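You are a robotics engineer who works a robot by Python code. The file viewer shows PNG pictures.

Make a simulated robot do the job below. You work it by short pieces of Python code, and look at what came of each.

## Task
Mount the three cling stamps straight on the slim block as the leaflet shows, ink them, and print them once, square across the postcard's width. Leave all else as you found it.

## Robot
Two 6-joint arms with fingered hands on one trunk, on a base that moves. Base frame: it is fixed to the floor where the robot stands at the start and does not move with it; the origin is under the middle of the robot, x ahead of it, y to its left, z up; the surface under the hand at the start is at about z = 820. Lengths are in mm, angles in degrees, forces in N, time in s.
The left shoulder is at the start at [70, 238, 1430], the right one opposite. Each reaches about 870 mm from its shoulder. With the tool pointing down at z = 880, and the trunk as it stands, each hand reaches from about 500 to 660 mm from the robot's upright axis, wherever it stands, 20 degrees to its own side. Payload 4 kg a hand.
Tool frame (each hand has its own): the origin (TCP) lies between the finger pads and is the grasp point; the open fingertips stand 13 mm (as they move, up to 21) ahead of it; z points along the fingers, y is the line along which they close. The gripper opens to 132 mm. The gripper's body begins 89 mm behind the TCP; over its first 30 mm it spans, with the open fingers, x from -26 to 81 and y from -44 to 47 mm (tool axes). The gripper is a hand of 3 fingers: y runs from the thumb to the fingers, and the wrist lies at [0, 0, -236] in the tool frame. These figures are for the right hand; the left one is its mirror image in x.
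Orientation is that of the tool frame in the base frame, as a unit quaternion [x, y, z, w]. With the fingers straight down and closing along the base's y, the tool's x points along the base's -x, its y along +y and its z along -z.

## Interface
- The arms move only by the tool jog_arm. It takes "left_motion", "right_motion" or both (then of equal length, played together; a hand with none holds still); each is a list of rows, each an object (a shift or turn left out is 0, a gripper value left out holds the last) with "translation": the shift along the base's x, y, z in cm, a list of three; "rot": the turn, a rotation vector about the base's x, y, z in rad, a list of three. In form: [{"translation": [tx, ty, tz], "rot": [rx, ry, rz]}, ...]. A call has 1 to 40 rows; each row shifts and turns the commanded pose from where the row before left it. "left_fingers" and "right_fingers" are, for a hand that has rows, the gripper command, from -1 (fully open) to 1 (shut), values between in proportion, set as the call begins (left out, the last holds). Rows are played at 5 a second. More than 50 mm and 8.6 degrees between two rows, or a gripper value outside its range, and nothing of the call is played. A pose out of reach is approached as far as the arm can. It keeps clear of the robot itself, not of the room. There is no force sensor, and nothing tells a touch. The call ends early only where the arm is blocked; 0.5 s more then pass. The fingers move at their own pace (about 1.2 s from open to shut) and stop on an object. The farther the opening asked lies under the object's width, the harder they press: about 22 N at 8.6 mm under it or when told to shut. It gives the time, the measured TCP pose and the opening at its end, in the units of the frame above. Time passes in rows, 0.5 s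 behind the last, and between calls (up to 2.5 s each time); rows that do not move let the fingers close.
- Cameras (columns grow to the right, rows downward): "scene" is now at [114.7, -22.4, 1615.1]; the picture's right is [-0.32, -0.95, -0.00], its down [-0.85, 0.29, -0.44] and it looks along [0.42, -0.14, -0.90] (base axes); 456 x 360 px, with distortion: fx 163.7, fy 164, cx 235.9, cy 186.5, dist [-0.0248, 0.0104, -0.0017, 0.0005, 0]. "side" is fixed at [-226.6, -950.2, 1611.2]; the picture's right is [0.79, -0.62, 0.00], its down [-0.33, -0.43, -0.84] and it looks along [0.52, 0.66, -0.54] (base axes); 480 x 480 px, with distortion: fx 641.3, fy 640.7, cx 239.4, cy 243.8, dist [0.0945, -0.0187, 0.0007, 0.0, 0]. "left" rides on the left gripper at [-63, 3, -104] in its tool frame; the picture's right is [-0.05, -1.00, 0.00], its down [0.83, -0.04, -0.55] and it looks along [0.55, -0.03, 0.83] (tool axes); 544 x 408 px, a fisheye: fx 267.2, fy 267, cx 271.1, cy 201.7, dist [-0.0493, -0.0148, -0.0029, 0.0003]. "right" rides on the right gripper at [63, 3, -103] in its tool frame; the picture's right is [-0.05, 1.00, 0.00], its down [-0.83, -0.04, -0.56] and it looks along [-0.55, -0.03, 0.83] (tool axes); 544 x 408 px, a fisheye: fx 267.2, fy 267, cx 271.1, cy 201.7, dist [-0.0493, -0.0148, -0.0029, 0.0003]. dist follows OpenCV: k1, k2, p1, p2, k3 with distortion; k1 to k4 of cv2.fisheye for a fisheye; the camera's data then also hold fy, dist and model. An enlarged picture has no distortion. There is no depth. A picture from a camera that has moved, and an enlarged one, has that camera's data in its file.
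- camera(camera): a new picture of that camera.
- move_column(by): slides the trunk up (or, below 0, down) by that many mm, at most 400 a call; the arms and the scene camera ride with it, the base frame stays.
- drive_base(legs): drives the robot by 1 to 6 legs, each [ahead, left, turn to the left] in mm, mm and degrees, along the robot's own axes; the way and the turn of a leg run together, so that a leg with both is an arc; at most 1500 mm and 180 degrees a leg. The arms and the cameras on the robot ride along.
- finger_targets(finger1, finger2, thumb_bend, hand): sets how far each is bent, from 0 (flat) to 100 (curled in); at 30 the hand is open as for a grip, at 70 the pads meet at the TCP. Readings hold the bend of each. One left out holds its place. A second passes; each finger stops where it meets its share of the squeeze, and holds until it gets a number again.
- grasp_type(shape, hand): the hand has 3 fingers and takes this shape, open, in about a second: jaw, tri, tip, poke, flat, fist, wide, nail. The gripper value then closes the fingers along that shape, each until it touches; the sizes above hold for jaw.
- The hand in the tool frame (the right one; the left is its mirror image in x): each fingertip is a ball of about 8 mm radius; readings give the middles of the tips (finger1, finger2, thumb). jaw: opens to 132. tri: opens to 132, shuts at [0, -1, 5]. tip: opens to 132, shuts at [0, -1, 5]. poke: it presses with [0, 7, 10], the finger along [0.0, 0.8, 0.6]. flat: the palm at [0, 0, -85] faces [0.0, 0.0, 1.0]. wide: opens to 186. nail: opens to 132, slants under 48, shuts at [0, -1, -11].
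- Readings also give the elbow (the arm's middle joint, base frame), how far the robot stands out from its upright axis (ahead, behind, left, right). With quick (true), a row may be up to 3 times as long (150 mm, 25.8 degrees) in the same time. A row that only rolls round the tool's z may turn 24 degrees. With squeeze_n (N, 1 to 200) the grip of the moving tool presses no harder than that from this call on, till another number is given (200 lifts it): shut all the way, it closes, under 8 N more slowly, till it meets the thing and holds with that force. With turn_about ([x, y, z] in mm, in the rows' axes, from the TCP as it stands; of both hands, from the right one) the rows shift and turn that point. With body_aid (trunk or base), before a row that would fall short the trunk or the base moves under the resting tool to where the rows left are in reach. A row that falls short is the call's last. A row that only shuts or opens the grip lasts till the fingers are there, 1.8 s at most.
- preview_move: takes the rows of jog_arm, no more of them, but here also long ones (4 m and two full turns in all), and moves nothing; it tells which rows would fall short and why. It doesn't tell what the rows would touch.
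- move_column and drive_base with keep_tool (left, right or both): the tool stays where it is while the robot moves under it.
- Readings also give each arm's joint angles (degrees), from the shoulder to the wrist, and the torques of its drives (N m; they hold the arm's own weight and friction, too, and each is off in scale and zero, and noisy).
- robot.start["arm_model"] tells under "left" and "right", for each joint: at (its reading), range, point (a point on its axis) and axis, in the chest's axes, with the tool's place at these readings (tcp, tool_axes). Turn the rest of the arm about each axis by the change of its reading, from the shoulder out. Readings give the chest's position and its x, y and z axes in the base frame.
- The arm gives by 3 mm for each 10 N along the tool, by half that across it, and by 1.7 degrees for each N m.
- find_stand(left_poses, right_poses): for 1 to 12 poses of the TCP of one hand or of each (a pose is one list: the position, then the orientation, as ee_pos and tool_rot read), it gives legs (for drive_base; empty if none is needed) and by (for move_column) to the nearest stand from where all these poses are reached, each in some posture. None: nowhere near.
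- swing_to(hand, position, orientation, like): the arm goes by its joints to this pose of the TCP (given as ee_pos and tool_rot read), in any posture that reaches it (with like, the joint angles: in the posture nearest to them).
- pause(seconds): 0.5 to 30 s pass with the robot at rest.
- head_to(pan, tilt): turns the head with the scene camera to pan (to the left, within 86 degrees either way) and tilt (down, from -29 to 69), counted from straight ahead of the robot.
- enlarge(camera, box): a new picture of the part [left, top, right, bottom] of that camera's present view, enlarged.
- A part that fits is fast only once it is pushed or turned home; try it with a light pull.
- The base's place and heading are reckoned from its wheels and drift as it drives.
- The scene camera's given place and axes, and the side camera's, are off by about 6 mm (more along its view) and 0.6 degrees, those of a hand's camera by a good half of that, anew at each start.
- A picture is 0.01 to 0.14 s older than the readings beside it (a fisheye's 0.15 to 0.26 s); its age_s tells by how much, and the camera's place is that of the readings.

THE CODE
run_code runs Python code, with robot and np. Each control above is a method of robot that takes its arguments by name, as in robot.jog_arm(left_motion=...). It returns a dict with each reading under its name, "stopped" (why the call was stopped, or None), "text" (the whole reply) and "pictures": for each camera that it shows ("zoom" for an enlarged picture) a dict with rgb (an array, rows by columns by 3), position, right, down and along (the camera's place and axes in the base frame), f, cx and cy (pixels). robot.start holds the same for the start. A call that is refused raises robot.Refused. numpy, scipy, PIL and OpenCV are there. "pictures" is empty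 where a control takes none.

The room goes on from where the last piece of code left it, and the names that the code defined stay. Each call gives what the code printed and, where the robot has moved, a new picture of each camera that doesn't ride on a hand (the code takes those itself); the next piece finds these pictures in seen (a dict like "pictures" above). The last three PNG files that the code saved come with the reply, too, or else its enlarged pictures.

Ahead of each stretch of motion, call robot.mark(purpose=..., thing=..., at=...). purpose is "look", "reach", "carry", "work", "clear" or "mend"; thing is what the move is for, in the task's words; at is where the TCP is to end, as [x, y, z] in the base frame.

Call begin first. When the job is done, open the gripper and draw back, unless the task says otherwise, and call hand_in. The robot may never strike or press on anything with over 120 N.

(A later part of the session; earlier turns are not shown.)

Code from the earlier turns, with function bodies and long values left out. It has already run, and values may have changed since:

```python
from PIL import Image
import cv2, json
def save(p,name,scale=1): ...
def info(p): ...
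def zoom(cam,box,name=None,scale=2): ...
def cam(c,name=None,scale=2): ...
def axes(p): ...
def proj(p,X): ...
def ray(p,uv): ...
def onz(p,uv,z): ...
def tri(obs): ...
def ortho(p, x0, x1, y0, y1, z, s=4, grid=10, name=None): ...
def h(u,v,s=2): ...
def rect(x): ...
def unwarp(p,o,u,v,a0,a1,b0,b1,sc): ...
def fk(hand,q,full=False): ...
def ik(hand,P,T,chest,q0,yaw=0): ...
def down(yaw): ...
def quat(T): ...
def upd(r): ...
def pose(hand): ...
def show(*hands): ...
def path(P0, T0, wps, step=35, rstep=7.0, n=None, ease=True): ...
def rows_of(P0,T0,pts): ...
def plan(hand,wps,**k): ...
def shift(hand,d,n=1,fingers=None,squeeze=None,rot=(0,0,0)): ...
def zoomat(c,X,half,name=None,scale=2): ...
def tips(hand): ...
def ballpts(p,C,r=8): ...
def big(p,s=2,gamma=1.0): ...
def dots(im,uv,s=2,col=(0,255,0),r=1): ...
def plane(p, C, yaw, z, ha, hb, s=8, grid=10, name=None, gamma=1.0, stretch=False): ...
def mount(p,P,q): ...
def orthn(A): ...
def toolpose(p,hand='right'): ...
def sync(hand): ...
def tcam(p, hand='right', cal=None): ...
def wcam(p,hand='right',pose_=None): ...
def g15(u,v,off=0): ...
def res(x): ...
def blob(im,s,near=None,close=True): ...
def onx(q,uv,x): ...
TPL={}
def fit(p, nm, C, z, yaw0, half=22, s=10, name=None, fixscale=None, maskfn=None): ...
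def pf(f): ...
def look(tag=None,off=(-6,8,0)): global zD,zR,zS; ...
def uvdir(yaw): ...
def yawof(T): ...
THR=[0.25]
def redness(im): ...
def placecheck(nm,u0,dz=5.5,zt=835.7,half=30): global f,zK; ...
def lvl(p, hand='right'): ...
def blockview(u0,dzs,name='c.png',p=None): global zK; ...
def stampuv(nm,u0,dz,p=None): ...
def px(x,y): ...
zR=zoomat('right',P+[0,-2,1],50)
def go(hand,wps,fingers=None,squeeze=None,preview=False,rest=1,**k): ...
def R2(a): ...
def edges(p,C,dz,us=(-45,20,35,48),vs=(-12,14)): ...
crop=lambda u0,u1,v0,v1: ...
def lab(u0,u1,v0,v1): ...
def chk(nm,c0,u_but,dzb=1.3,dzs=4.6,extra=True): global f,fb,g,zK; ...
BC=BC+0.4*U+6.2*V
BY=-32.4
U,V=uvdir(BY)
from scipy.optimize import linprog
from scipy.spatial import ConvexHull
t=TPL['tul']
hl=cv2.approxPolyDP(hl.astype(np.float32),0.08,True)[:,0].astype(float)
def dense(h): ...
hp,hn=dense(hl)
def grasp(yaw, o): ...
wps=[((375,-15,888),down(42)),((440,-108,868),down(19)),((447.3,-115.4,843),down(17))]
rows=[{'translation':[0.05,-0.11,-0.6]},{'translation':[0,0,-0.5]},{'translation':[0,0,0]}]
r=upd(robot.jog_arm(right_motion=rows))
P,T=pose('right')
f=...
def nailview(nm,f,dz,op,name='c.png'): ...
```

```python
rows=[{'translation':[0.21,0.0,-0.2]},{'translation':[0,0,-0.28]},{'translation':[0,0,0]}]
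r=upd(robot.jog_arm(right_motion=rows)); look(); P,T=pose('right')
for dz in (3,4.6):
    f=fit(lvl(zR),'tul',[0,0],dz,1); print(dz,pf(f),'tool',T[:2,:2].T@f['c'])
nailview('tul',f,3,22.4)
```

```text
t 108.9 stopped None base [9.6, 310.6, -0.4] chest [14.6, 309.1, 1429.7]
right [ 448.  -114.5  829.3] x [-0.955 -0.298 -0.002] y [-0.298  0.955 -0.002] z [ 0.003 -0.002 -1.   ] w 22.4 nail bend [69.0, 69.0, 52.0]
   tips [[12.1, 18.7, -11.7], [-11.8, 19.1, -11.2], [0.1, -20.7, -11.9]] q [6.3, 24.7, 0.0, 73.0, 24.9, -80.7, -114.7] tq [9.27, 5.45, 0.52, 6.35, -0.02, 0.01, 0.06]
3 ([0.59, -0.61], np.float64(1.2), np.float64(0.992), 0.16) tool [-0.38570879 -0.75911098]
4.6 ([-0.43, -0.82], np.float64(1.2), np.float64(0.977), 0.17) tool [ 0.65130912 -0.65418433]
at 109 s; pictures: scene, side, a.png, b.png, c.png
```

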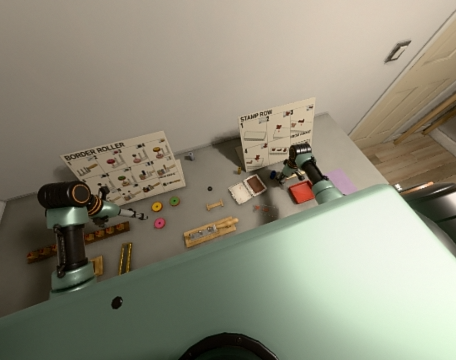

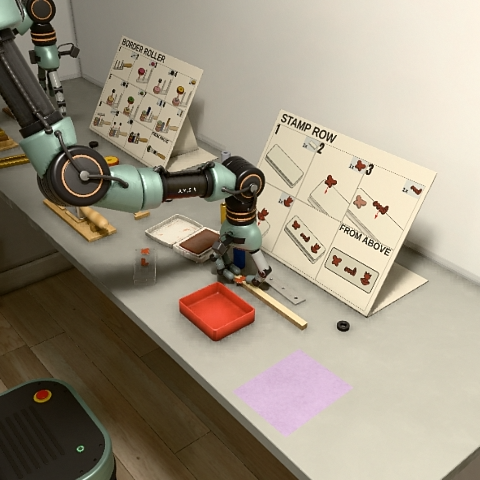

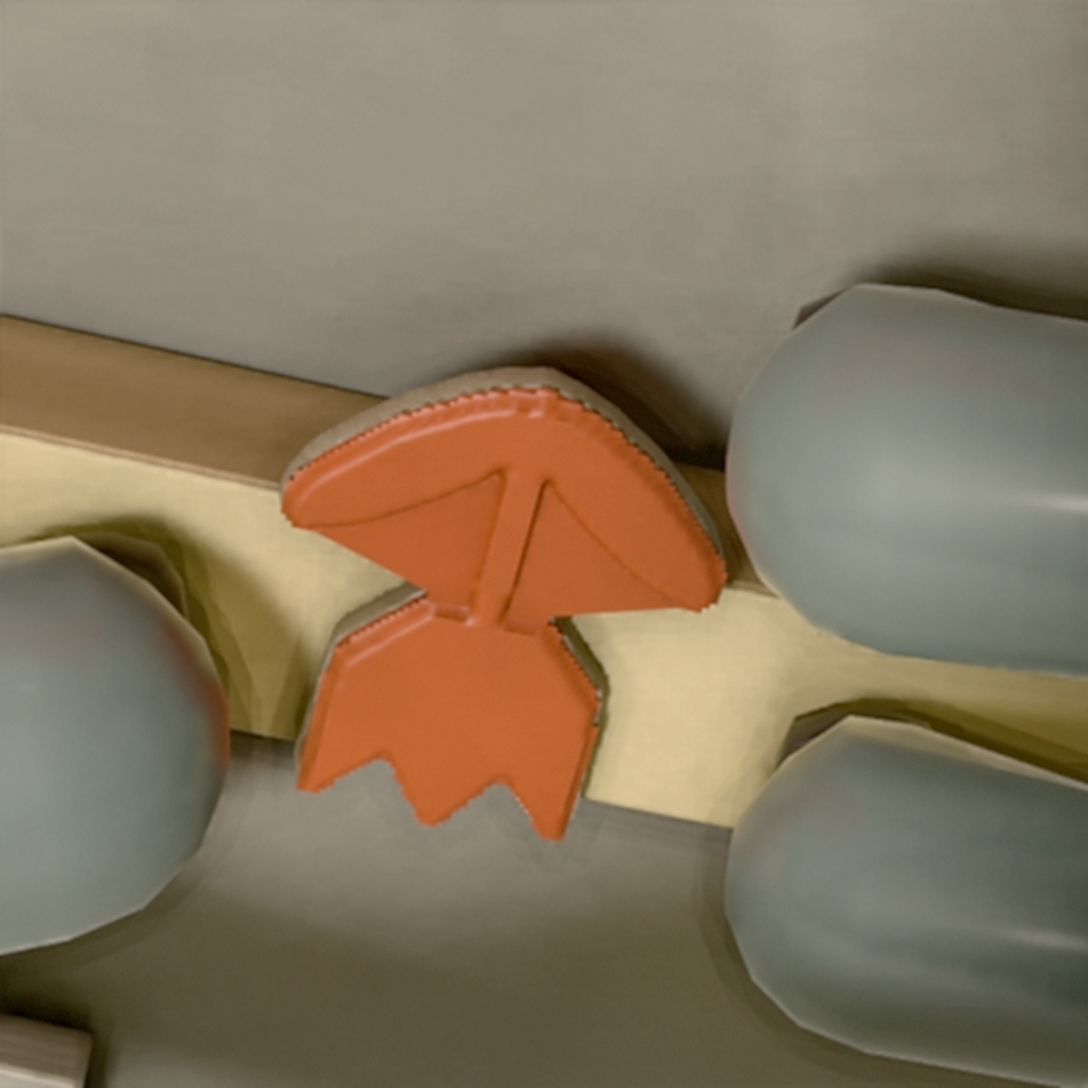

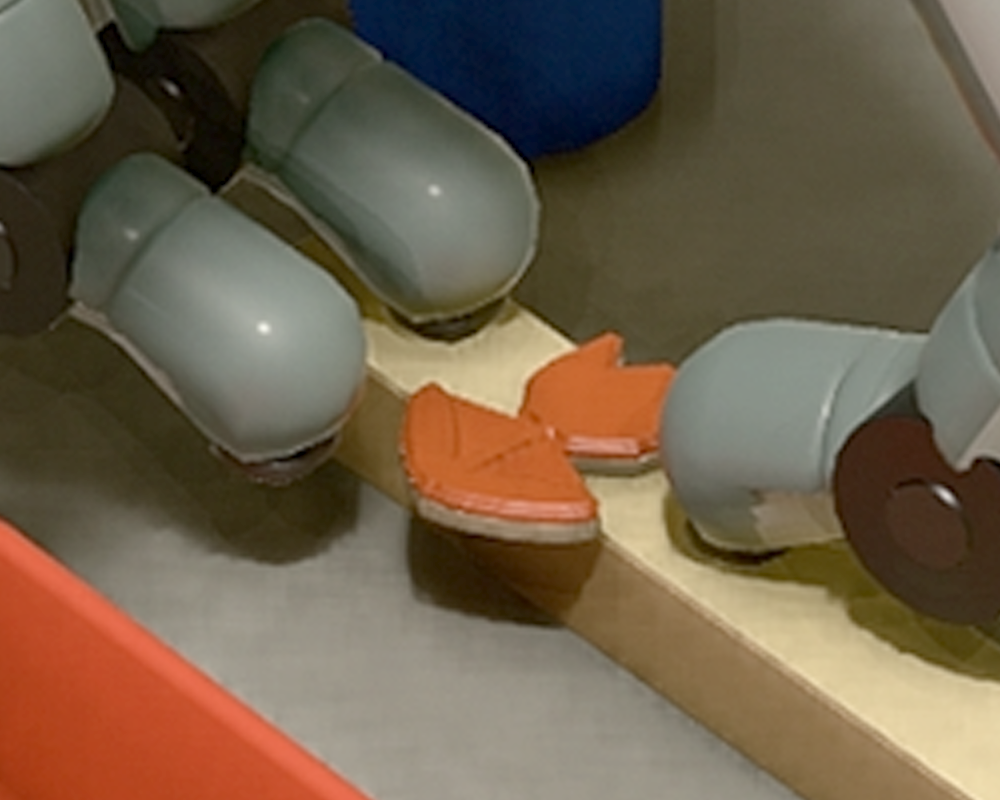

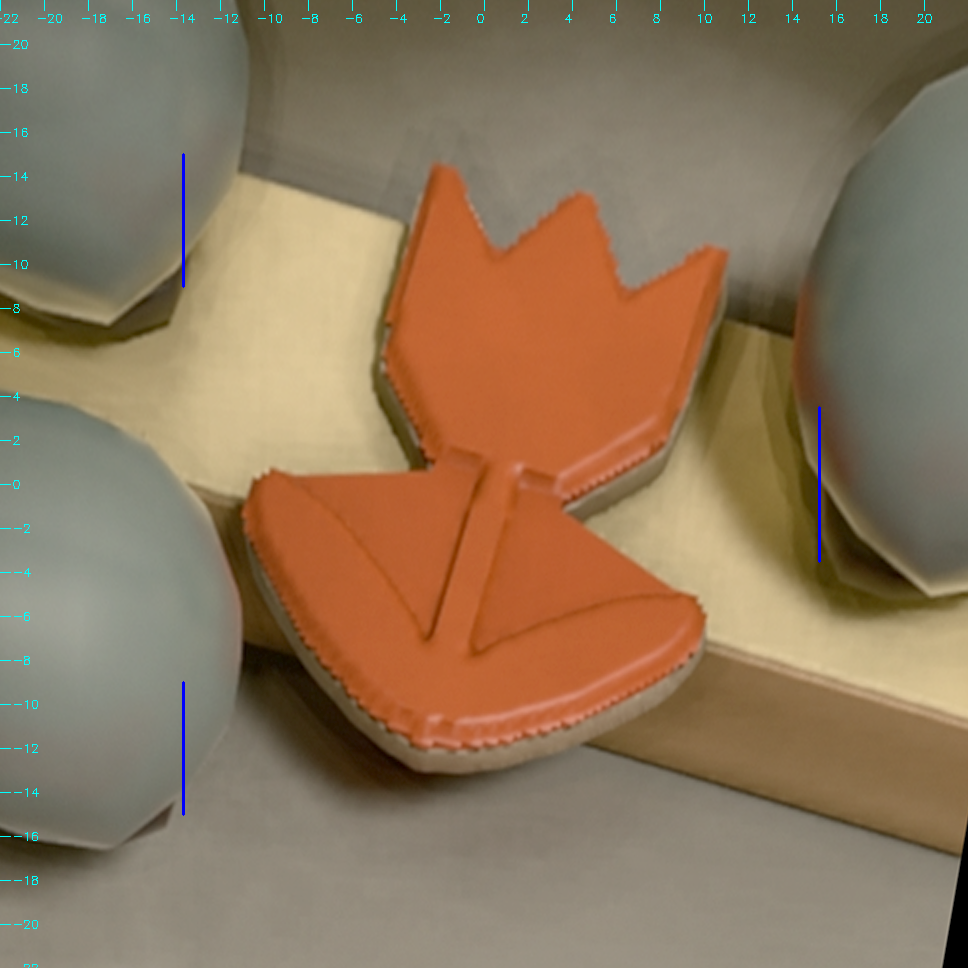

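```python
rows=[{'translation':[0,0,-0.08]},{'translation':[0,0,0]},{'translation':[0,0,0]},{'translation':[0,0,0]}]
r=upd(robot.jog_arm(right_motion=rows,right_fingers=1,squeeze_n=5)); look(); P,T=pose('right')
f=fit(lvl(zR),'tul',[0,0],4.6,1); print(pf(f),'tool',T[:2,:2].T@f['c'])
Image.fromarray(cv2.resize(f['im'],None,fx=2,fy=2)).save('c.png')
```

```text
t 110.3 stopped None base [9.6, 310.6, -0.4] chest [13.7, 310.4, 1430.4]
right [ 448.6 -113.3  829.6] x [-0.954 -0.299 -0.003] y [-0.299  0.954 -0.001] z [ 0.003 -0.    -1.   ] w 10.8 nail bend [72.0, 73.0, 55.0]
   tips [[12.3, 14.1, -11.1], [-12.2, 10.8, -9.9], [0.1, -16.9, -11.6]] q [6.5, 24.6, 0.0, 72.7, 24.7, -80.6, -114.8] tq [9.85, 6.05, 1.0, 5.92, -0.33, 0.2, 0.08]
([-0.65, -1.99], np.float64(1.5), np.float64(0.991), 0.35) tool [ 1.21814136 -1.70818402]
at 110 s; pictures: scene, side, a.png, b.png, c.png
```

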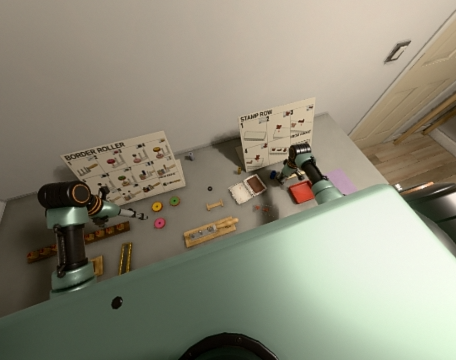

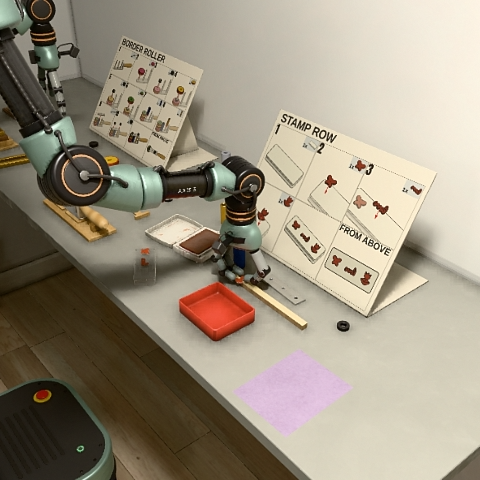

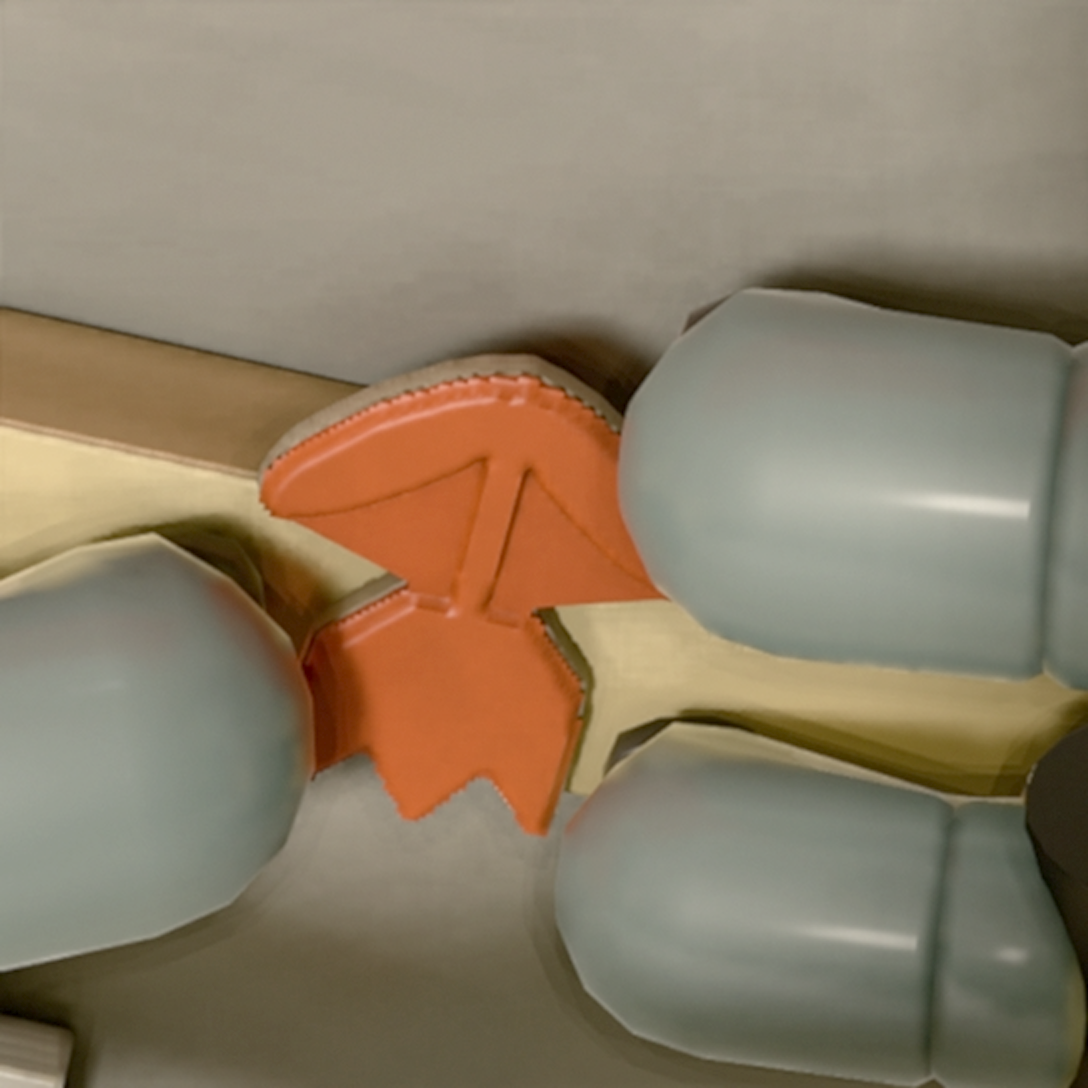

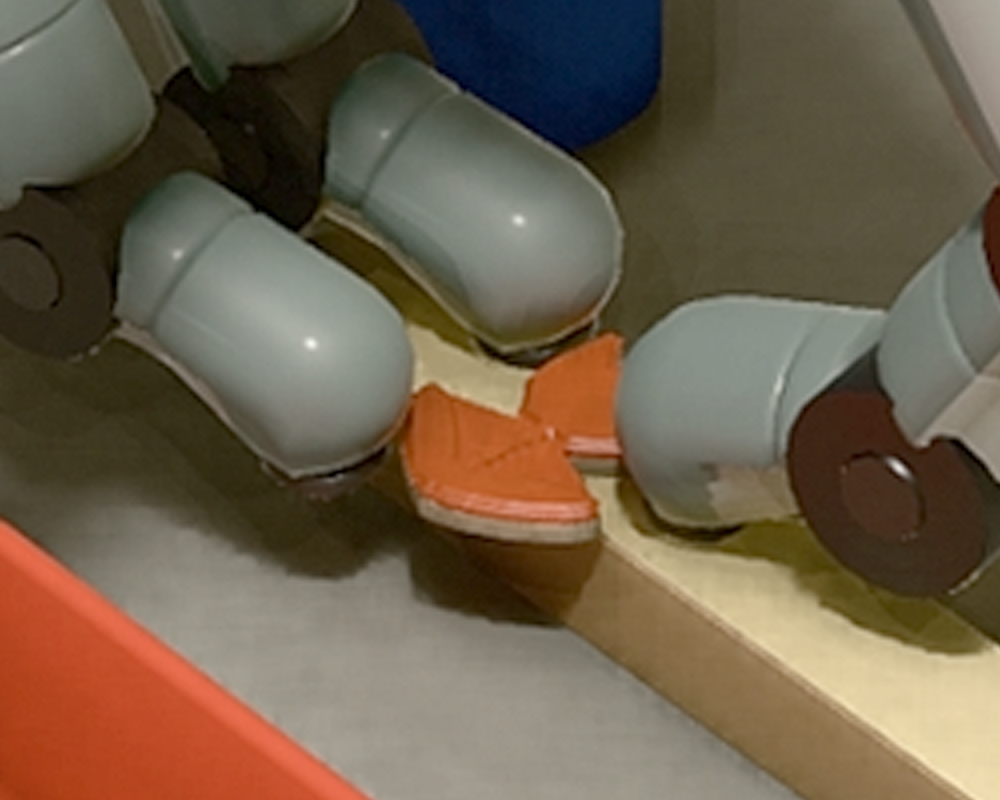

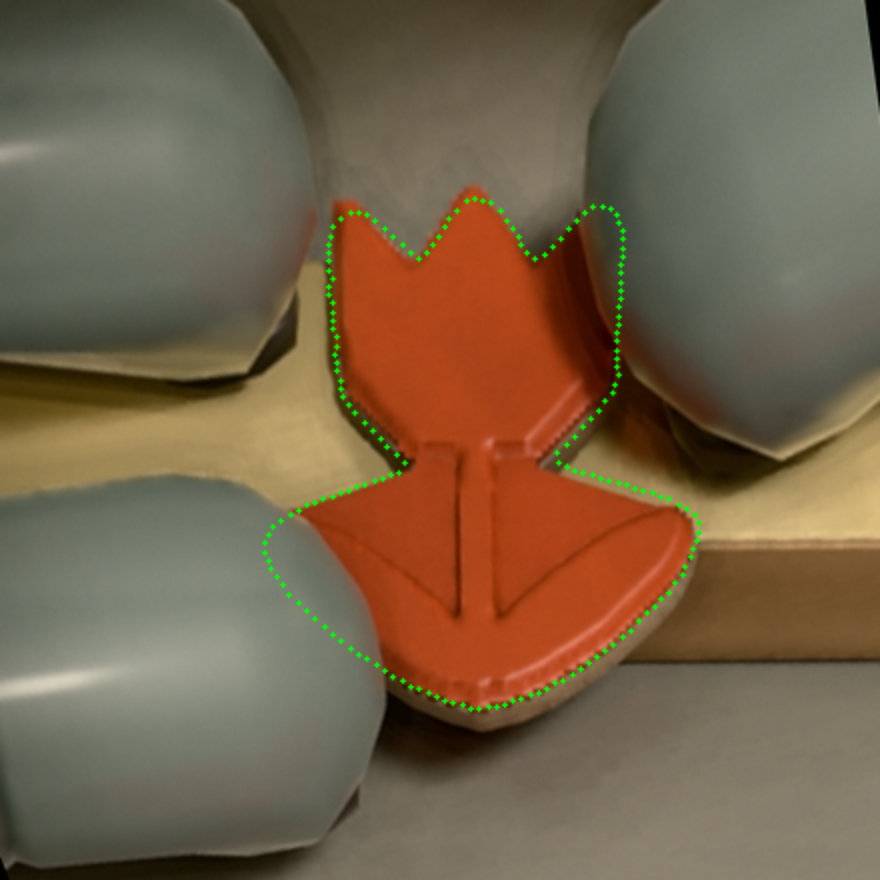

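```python
robot.mark(purpose='carry',thing='tulip stamp',at=[448.5,-113.5,860])
r=upd(robot.jog_arm(right_motion=[{'translation':[0,0,d/10]} for d in (4,7,8,8,6)]))
look(); P,T=pose('right')
f=fit(lvl(zR),'tul',[0,0],4.6,1); print(pf(f),'tool',T[:2,:2].T@f['c'])
Image.fromarray(cv2.resize(f['im'],None,fx=2,fy=2)).save('c.png')
```

```text
t 111.7 stopped None base [9.7, 310.6, -0.4] chest [13.9, 310.0, 1429.3]
right [ 446.6 -115.8  862.5] x [-0.955 -0.298 -0.002] y [-0.298  0.955 -0.002] z [ 0.002 -0.001 -1.   ] w 10.7 nail bend [72.0, 73.0, 55.0]
   tips [[12.3, 14.1, -11.1], [-12.0, 10.1, -11.0], [0.1, -16.9, -11.6]] q [4.8, 27.1, 0.0, 80.0, 27.0, -85.6, -112.2] tq [9.8, 6.63, 0.6, 7.2, 0.09, -0.06, 0.1]
([-0.99, -2.3], np.float64(0.3), np.float64(1.004), 0.29) tool [ 1.63186047 -1.9042704 ]
at 112 s; pictures: scene, side, a.png, b.png, c.png
```

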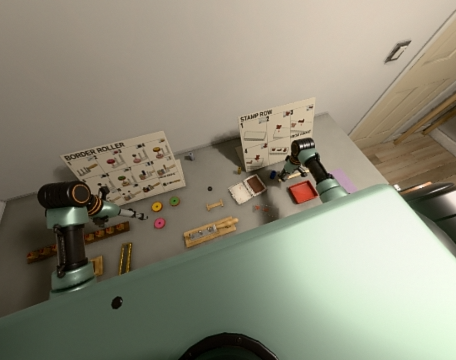

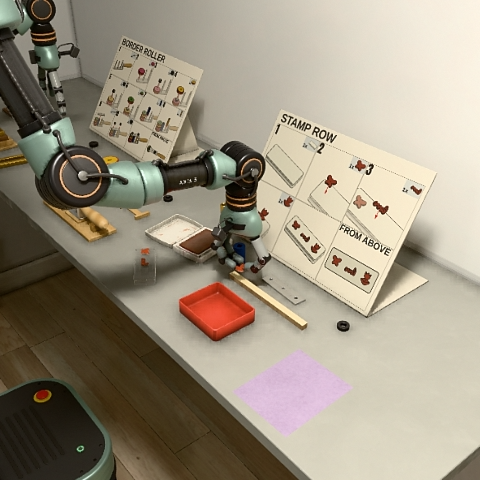

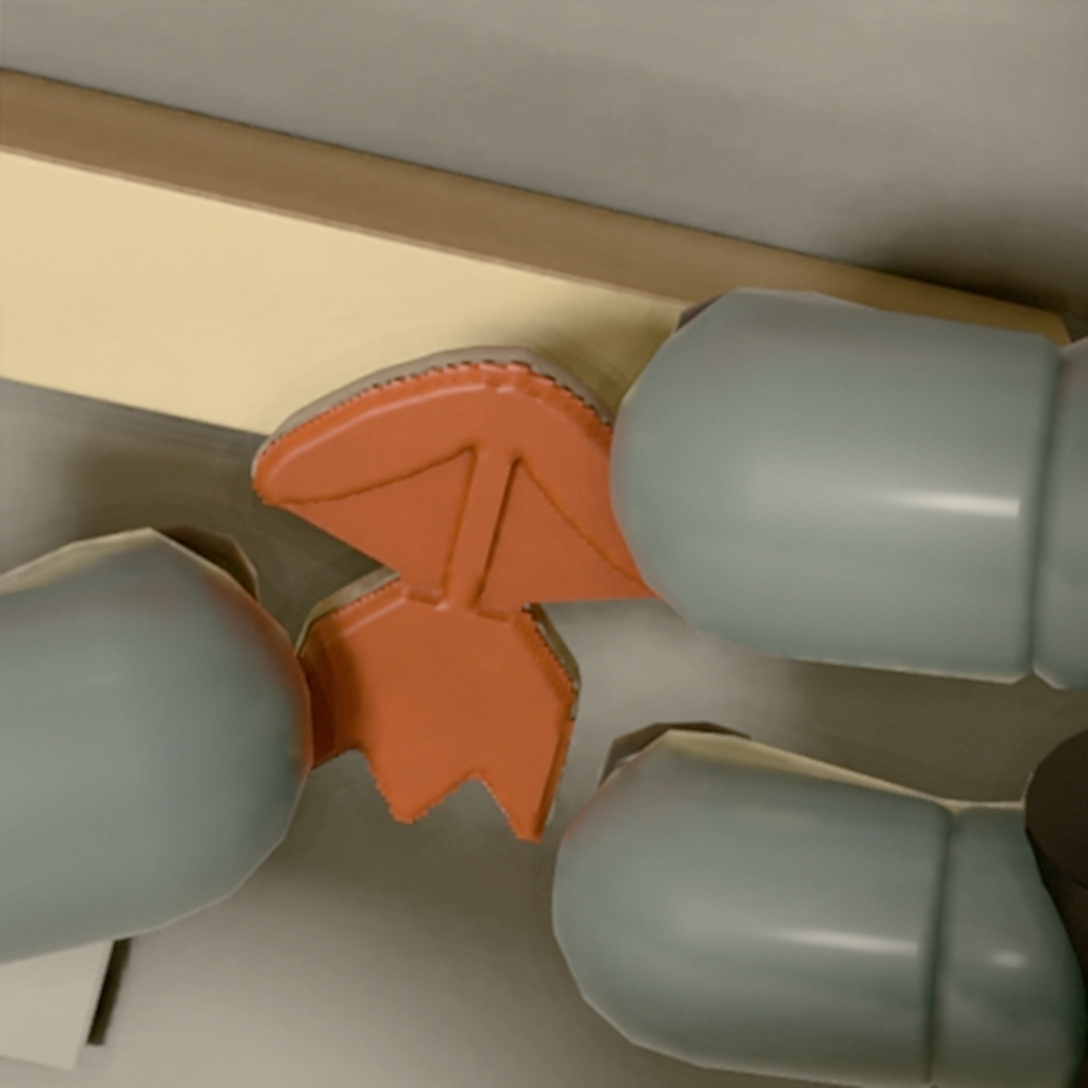

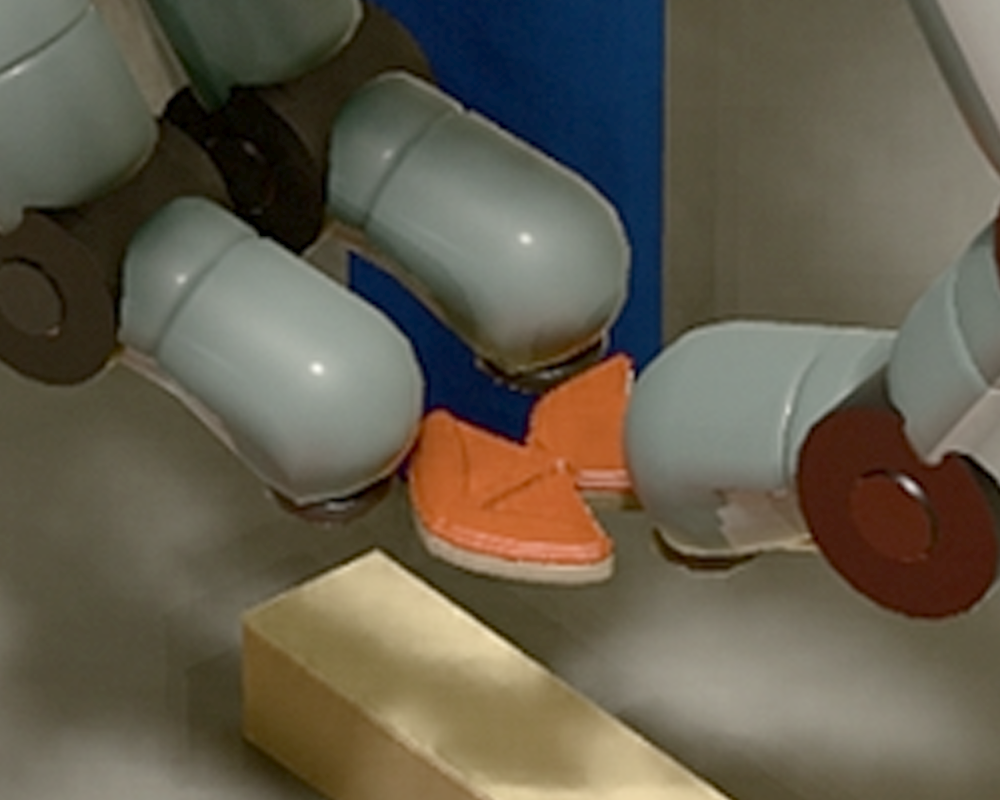

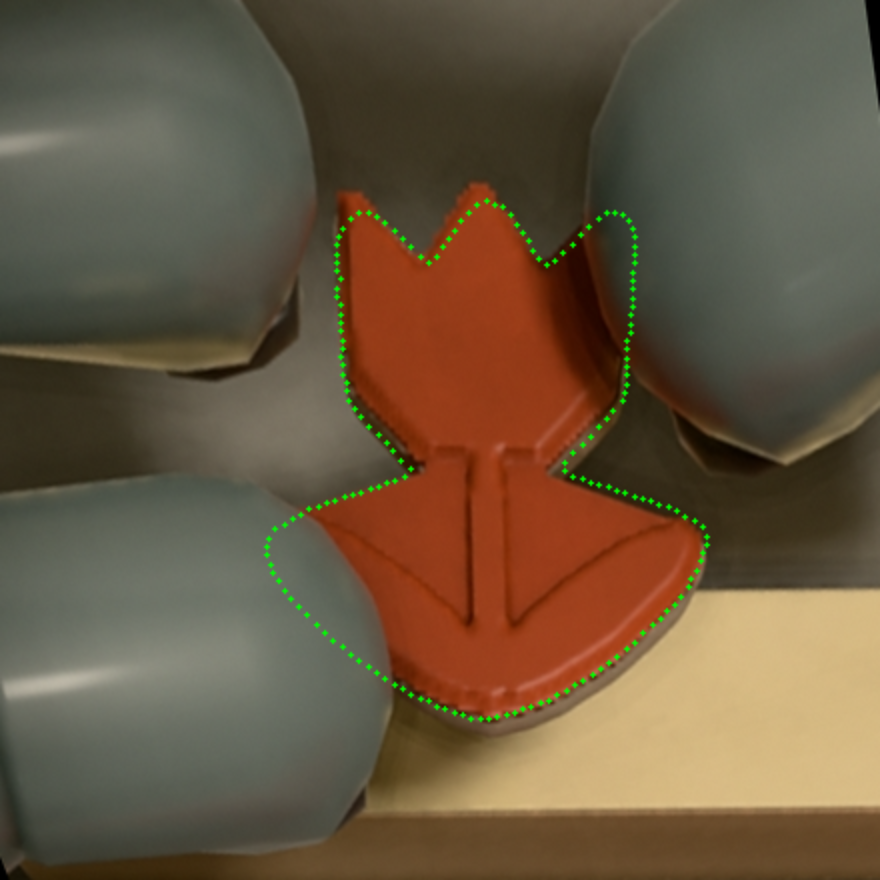

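```python
P,T=pose('right'); hy=yawof(T)
offT=R2(-hy)@f['c']; relT=f['yaw']-hy; yawT=BY-relT
tg=BC+39.3*U-R2(yawT)@offT; print(offT,relT,yawT,tg)
wps=[((415,-88,882),down(11)),((325,5,870),down(-10)),((tg[0],tg[1],846),down(yawT))]
r=go('right',wps,preview=True,step=30)
if 'every row is in reach' in r['text']:
    robot.mark(purpose='carry',thing='tulip stamp',at=[tg[0],tg[1],836])
    go('right',wps,step=30,rstep=6)
    look(); P,T=pose('right'); THR[0]=0.2
    f=fit(lvl(zR),'tul',R2(yawT)@offT,4.6,BY); print(pf(f), R2(-yawof(T))@f['c'], f['yaw']-yawof(T))
    zK=zoomat('right',[BC[0],BC[1],836],170)
    im=plane(wcam(zK),BC,BY,836,72,30,s=10,grid=5,stretch=True,name='c.png')
    c=P[:2]+f['c']; print('uv',(c-BC)@U,(c-BC)@V)
```

```text
[-1.63185661 -1.90427396] -17.011952700930593 -15.388047299069406 [304.76162675  25.84661933]
10 rows: every row is in reach
right fingertips at the last pose, as now bent (base frame): [[299.0, 44.0, 856.0], [321.0, 34.0, 856.0], [302.0, 11.0, 857.0]]
t 113.9 stopped None base [9.6, 310.6, -0.4] chest [13.4, 309.8, 1429.7]
right [306.4  28.6 844.4] x [-0.964  0.267  0.004] y [ 0.267  0.964 -0.003] z [-0.004 -0.001 -1.   ] w 10.8 nail bend [72.0, 73.0, 55.0]
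   tips [[12.3, 14.1, -11.1], [-12.4, 10.8, -11.1], [0.1, -16.9, -11.6]] q [-21.5, 10.2, 0.0, 109.2, 9.4, -87.7, -71.4] tq [1.31, 1.48, 1.18, 8.17, -0.05, -0.1, -0.03]
t 113.9 stopped None base [9.6, 310.6, -0.4] chest [13.4, 309.8, 1429.7]
right [307.2  27.3 845.8] x [-0.963  0.269  0.001] y [ 0.269  0.963 -0.001] z [-0.002 -0.    -1.   ] w 10.8 nail bend [72.0, 73.0, 55.0]
   tips [[12.3, 14.1, -11.1], [-12.4, 10.8, -11.1], [0.1, -16.9, -11.6]] q [-21.5, 10.2, 0.0, 109.2, 9.4, -87.7, -71.4] tq [1.31, 1.48, 1.18, 8.17, -0.05, -0.1, -0.03]
([-2.01, -1.4], np.float64(-30.8), np.float64(0.998), 0.24) [-1.55613212 -1.88794676] -15.171442335227713
uv 36.72505169293375 1.3392366499055657
at 114 s; pictures: scene, side, a.png, b.png, c.png
```

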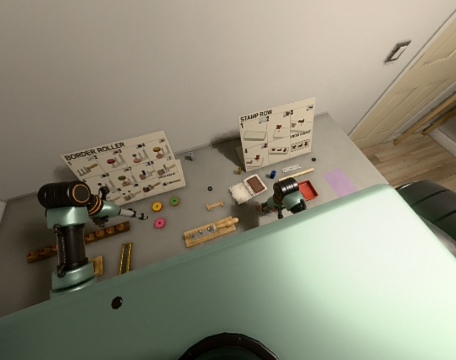

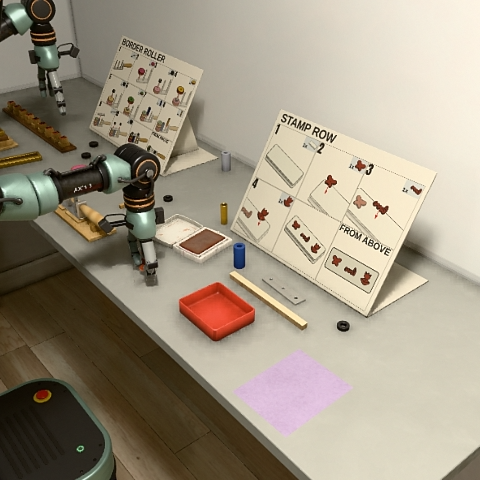

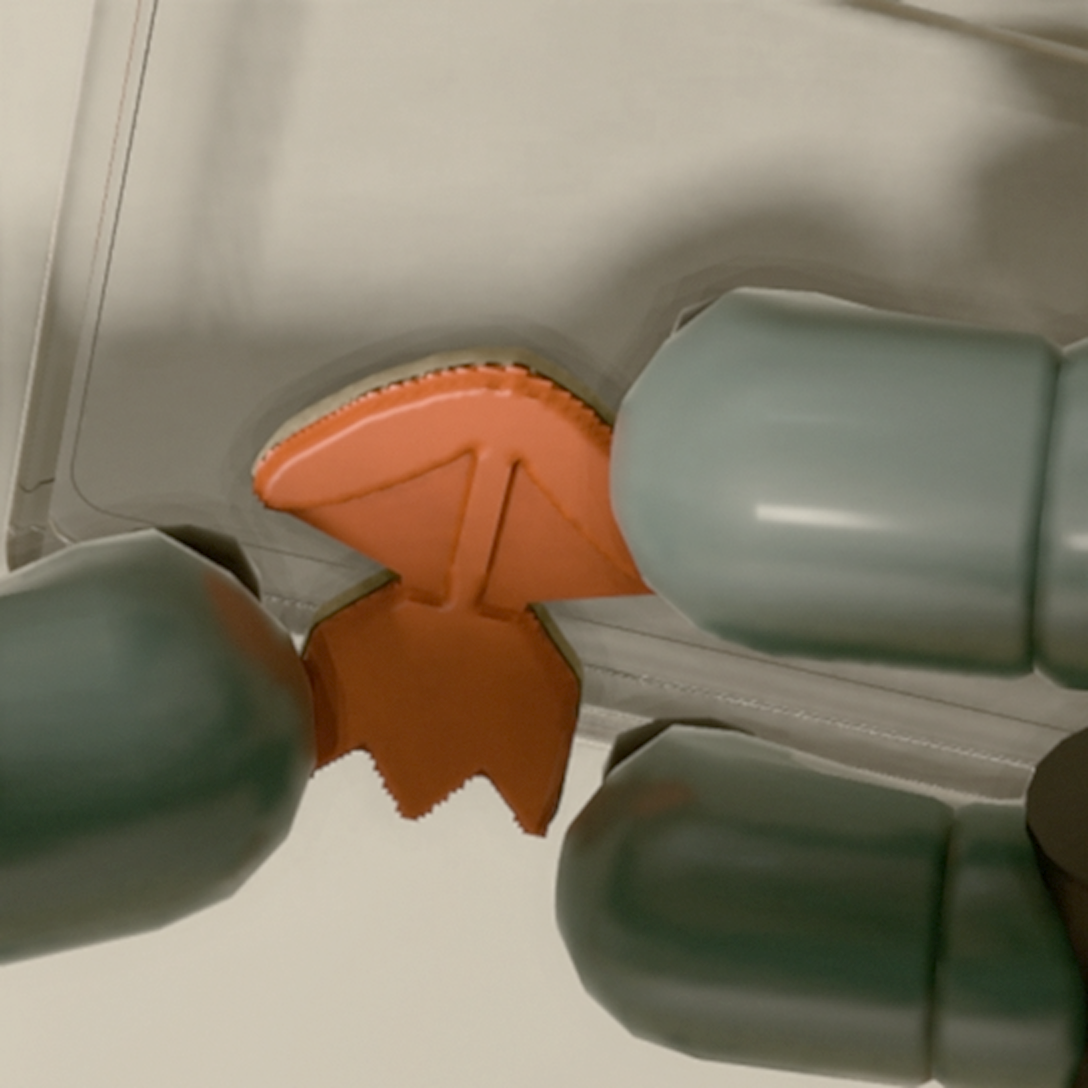

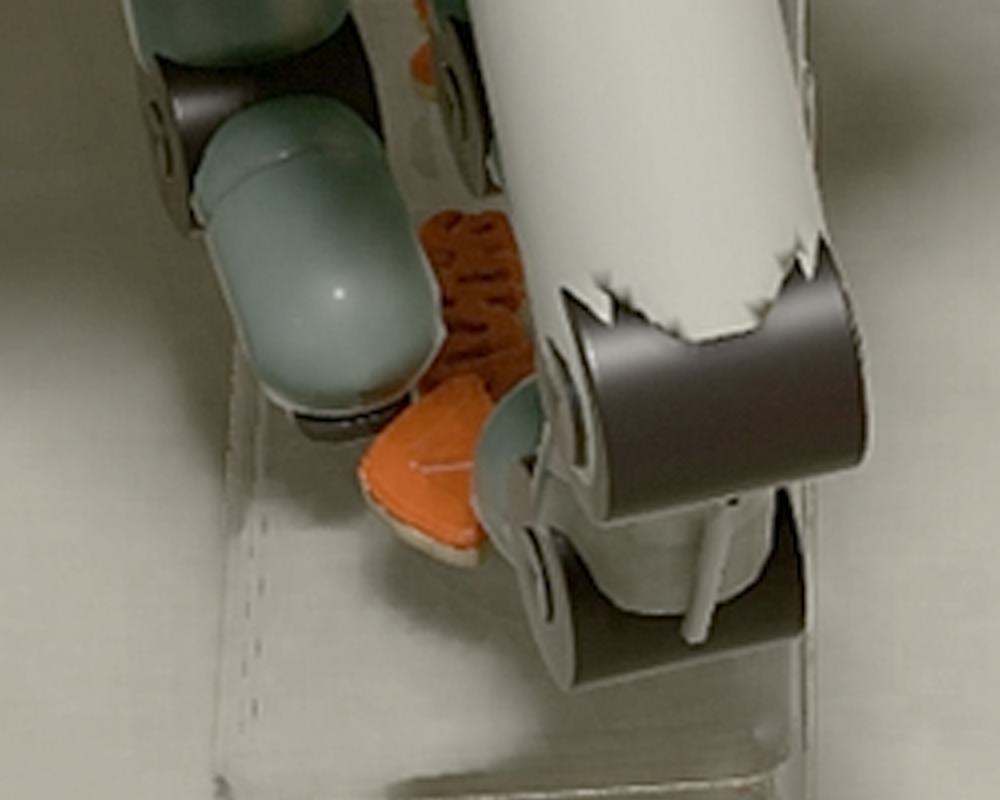

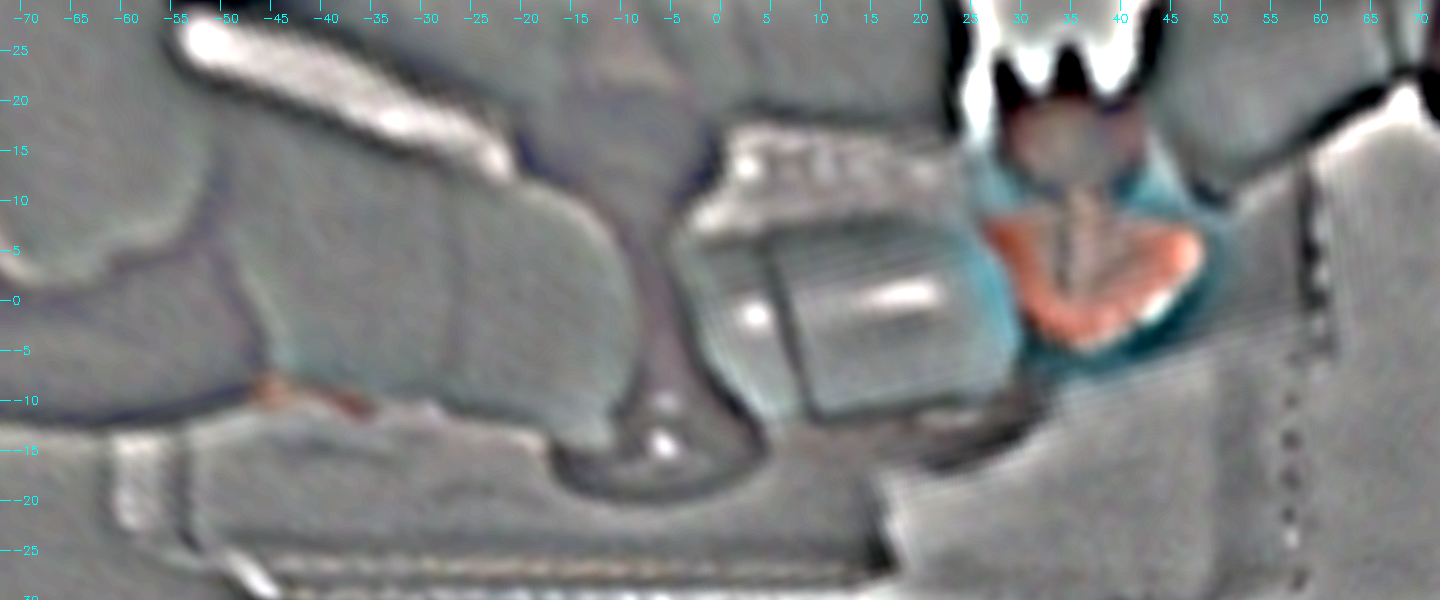

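```python
def endview(dz,name='c.png'):
    global zK,f
    P,T=pose('right')
    zK=zoomat('right',P+T@[10,2,8],85)
    f=fit(lvl(zK),'tul',R2(yawof(T))@offT,4.6,BY); print('tul',pf(f), R2(-yawof(T))@f['c'], f['yaw']-yawof(T))
    a=plane(lvl(zK),f['c'],BY,dz,34,34,s=15,grid=2,stretch=True)
    Image.fromarray(a).save(name)
endview(-8.5)
Image.fromarray(big(zK,2,0.8)).save('a.png')
```

```text
tul ([-2.12, -1.29], np.float64(-31.5), np.float64(0.993), 0.23) [-1.69212778 -1.81693591] -15.899478420284954
at 114 s; pictures: c.png, a.png
```

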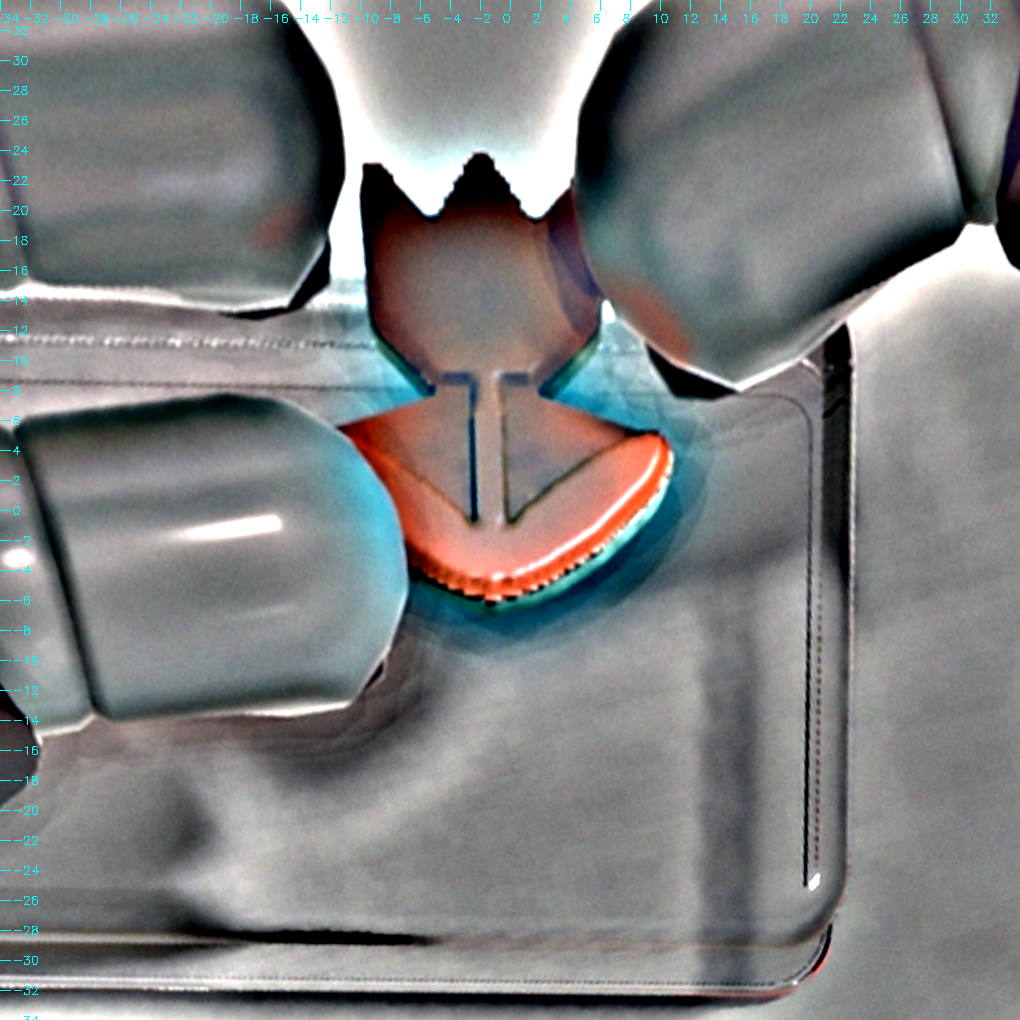

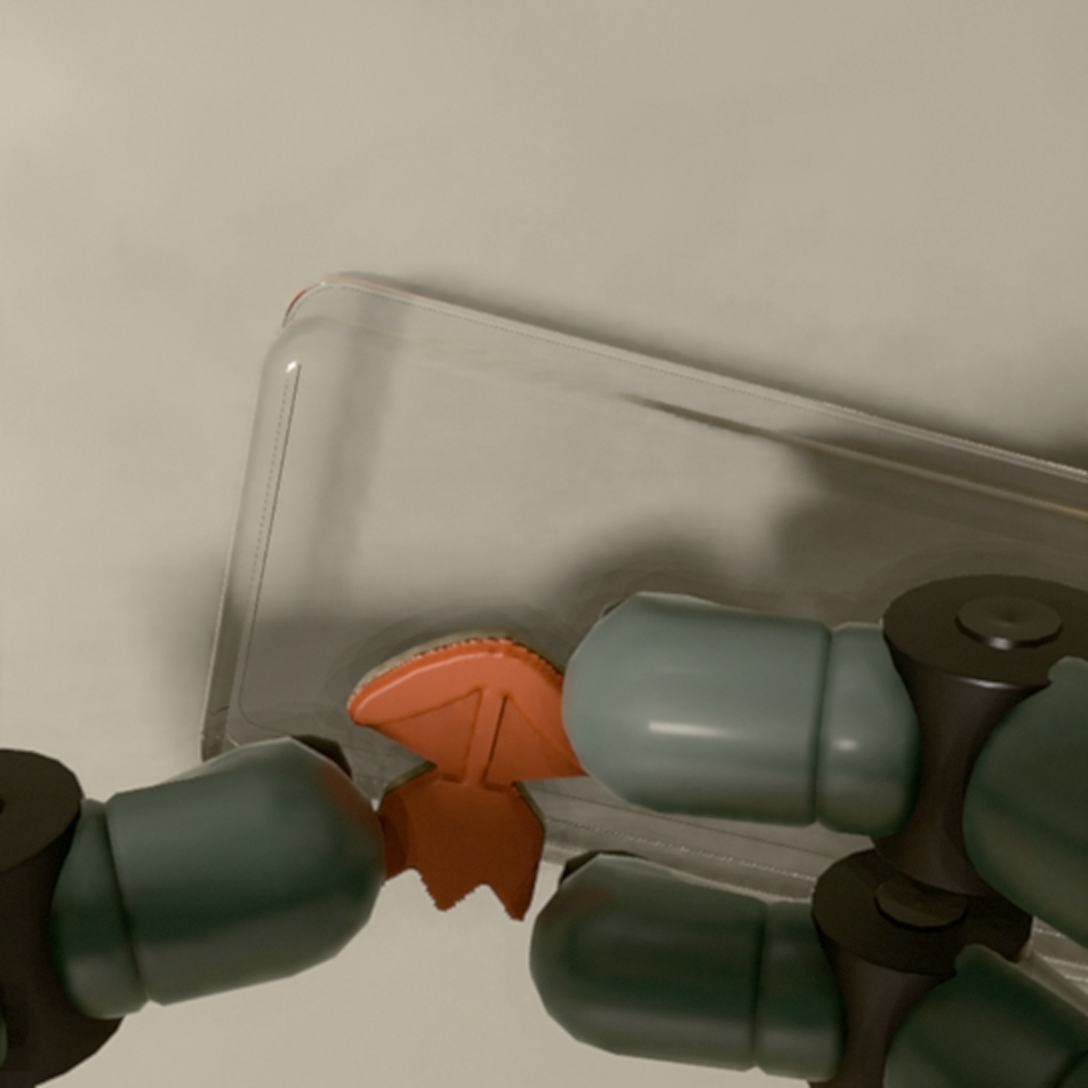

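```python
d=0.4*U-5.6*V
rows=[{'translation':[d[0]/10*.6,d[1]/10*.6,-0.2],'rot':[0,0,np.radians(-1.1)]},{'translation':[d[0]/10*.4,d[1]/10*.4,-0.4],'rot':[0,0,np.radians(-0.7)]},{'translation':[0,0,0]},{'translation':[0,0,0]}]
r=upd(robot.jog_arm(right_motion=rows)); sync('right'); show('right')
endview(-2.7)
Image.fromarray(big(zK,2,0.8)).save('a.png')
```

```text
t 114.8 stopped None base [9.6, 310.6, -0.4] chest [13.7, 309.9, 1429.7]
right [302.3  29.7 838.1] x [-0.955  0.296 -0.003] y [ 0.296  0.955 -0.002] z [ 0.002 -0.003 -1.   ] w 10.8 nail bend [72.0, 73.0, 55.0]
   tips [[12.3, 14.1, -11.1], [-12.4, 10.8, -11.1], [0.1, -16.9, -11.6]] q [-22.4, 9.4, 0.0, 108.8, 8.5, -86.1, -69.9] tq [1.28, 1.73, 0.51, 7.7, 0.07, -0.03, 0.03]
tul ([-2.17, -1.23], np.float64(-33.0), np.float64(0.997), 0.25) [-1.70805962 -1.8212629 ] -15.775799183646996
at 115 s; pictures: scene, side, c.png, a.png
```

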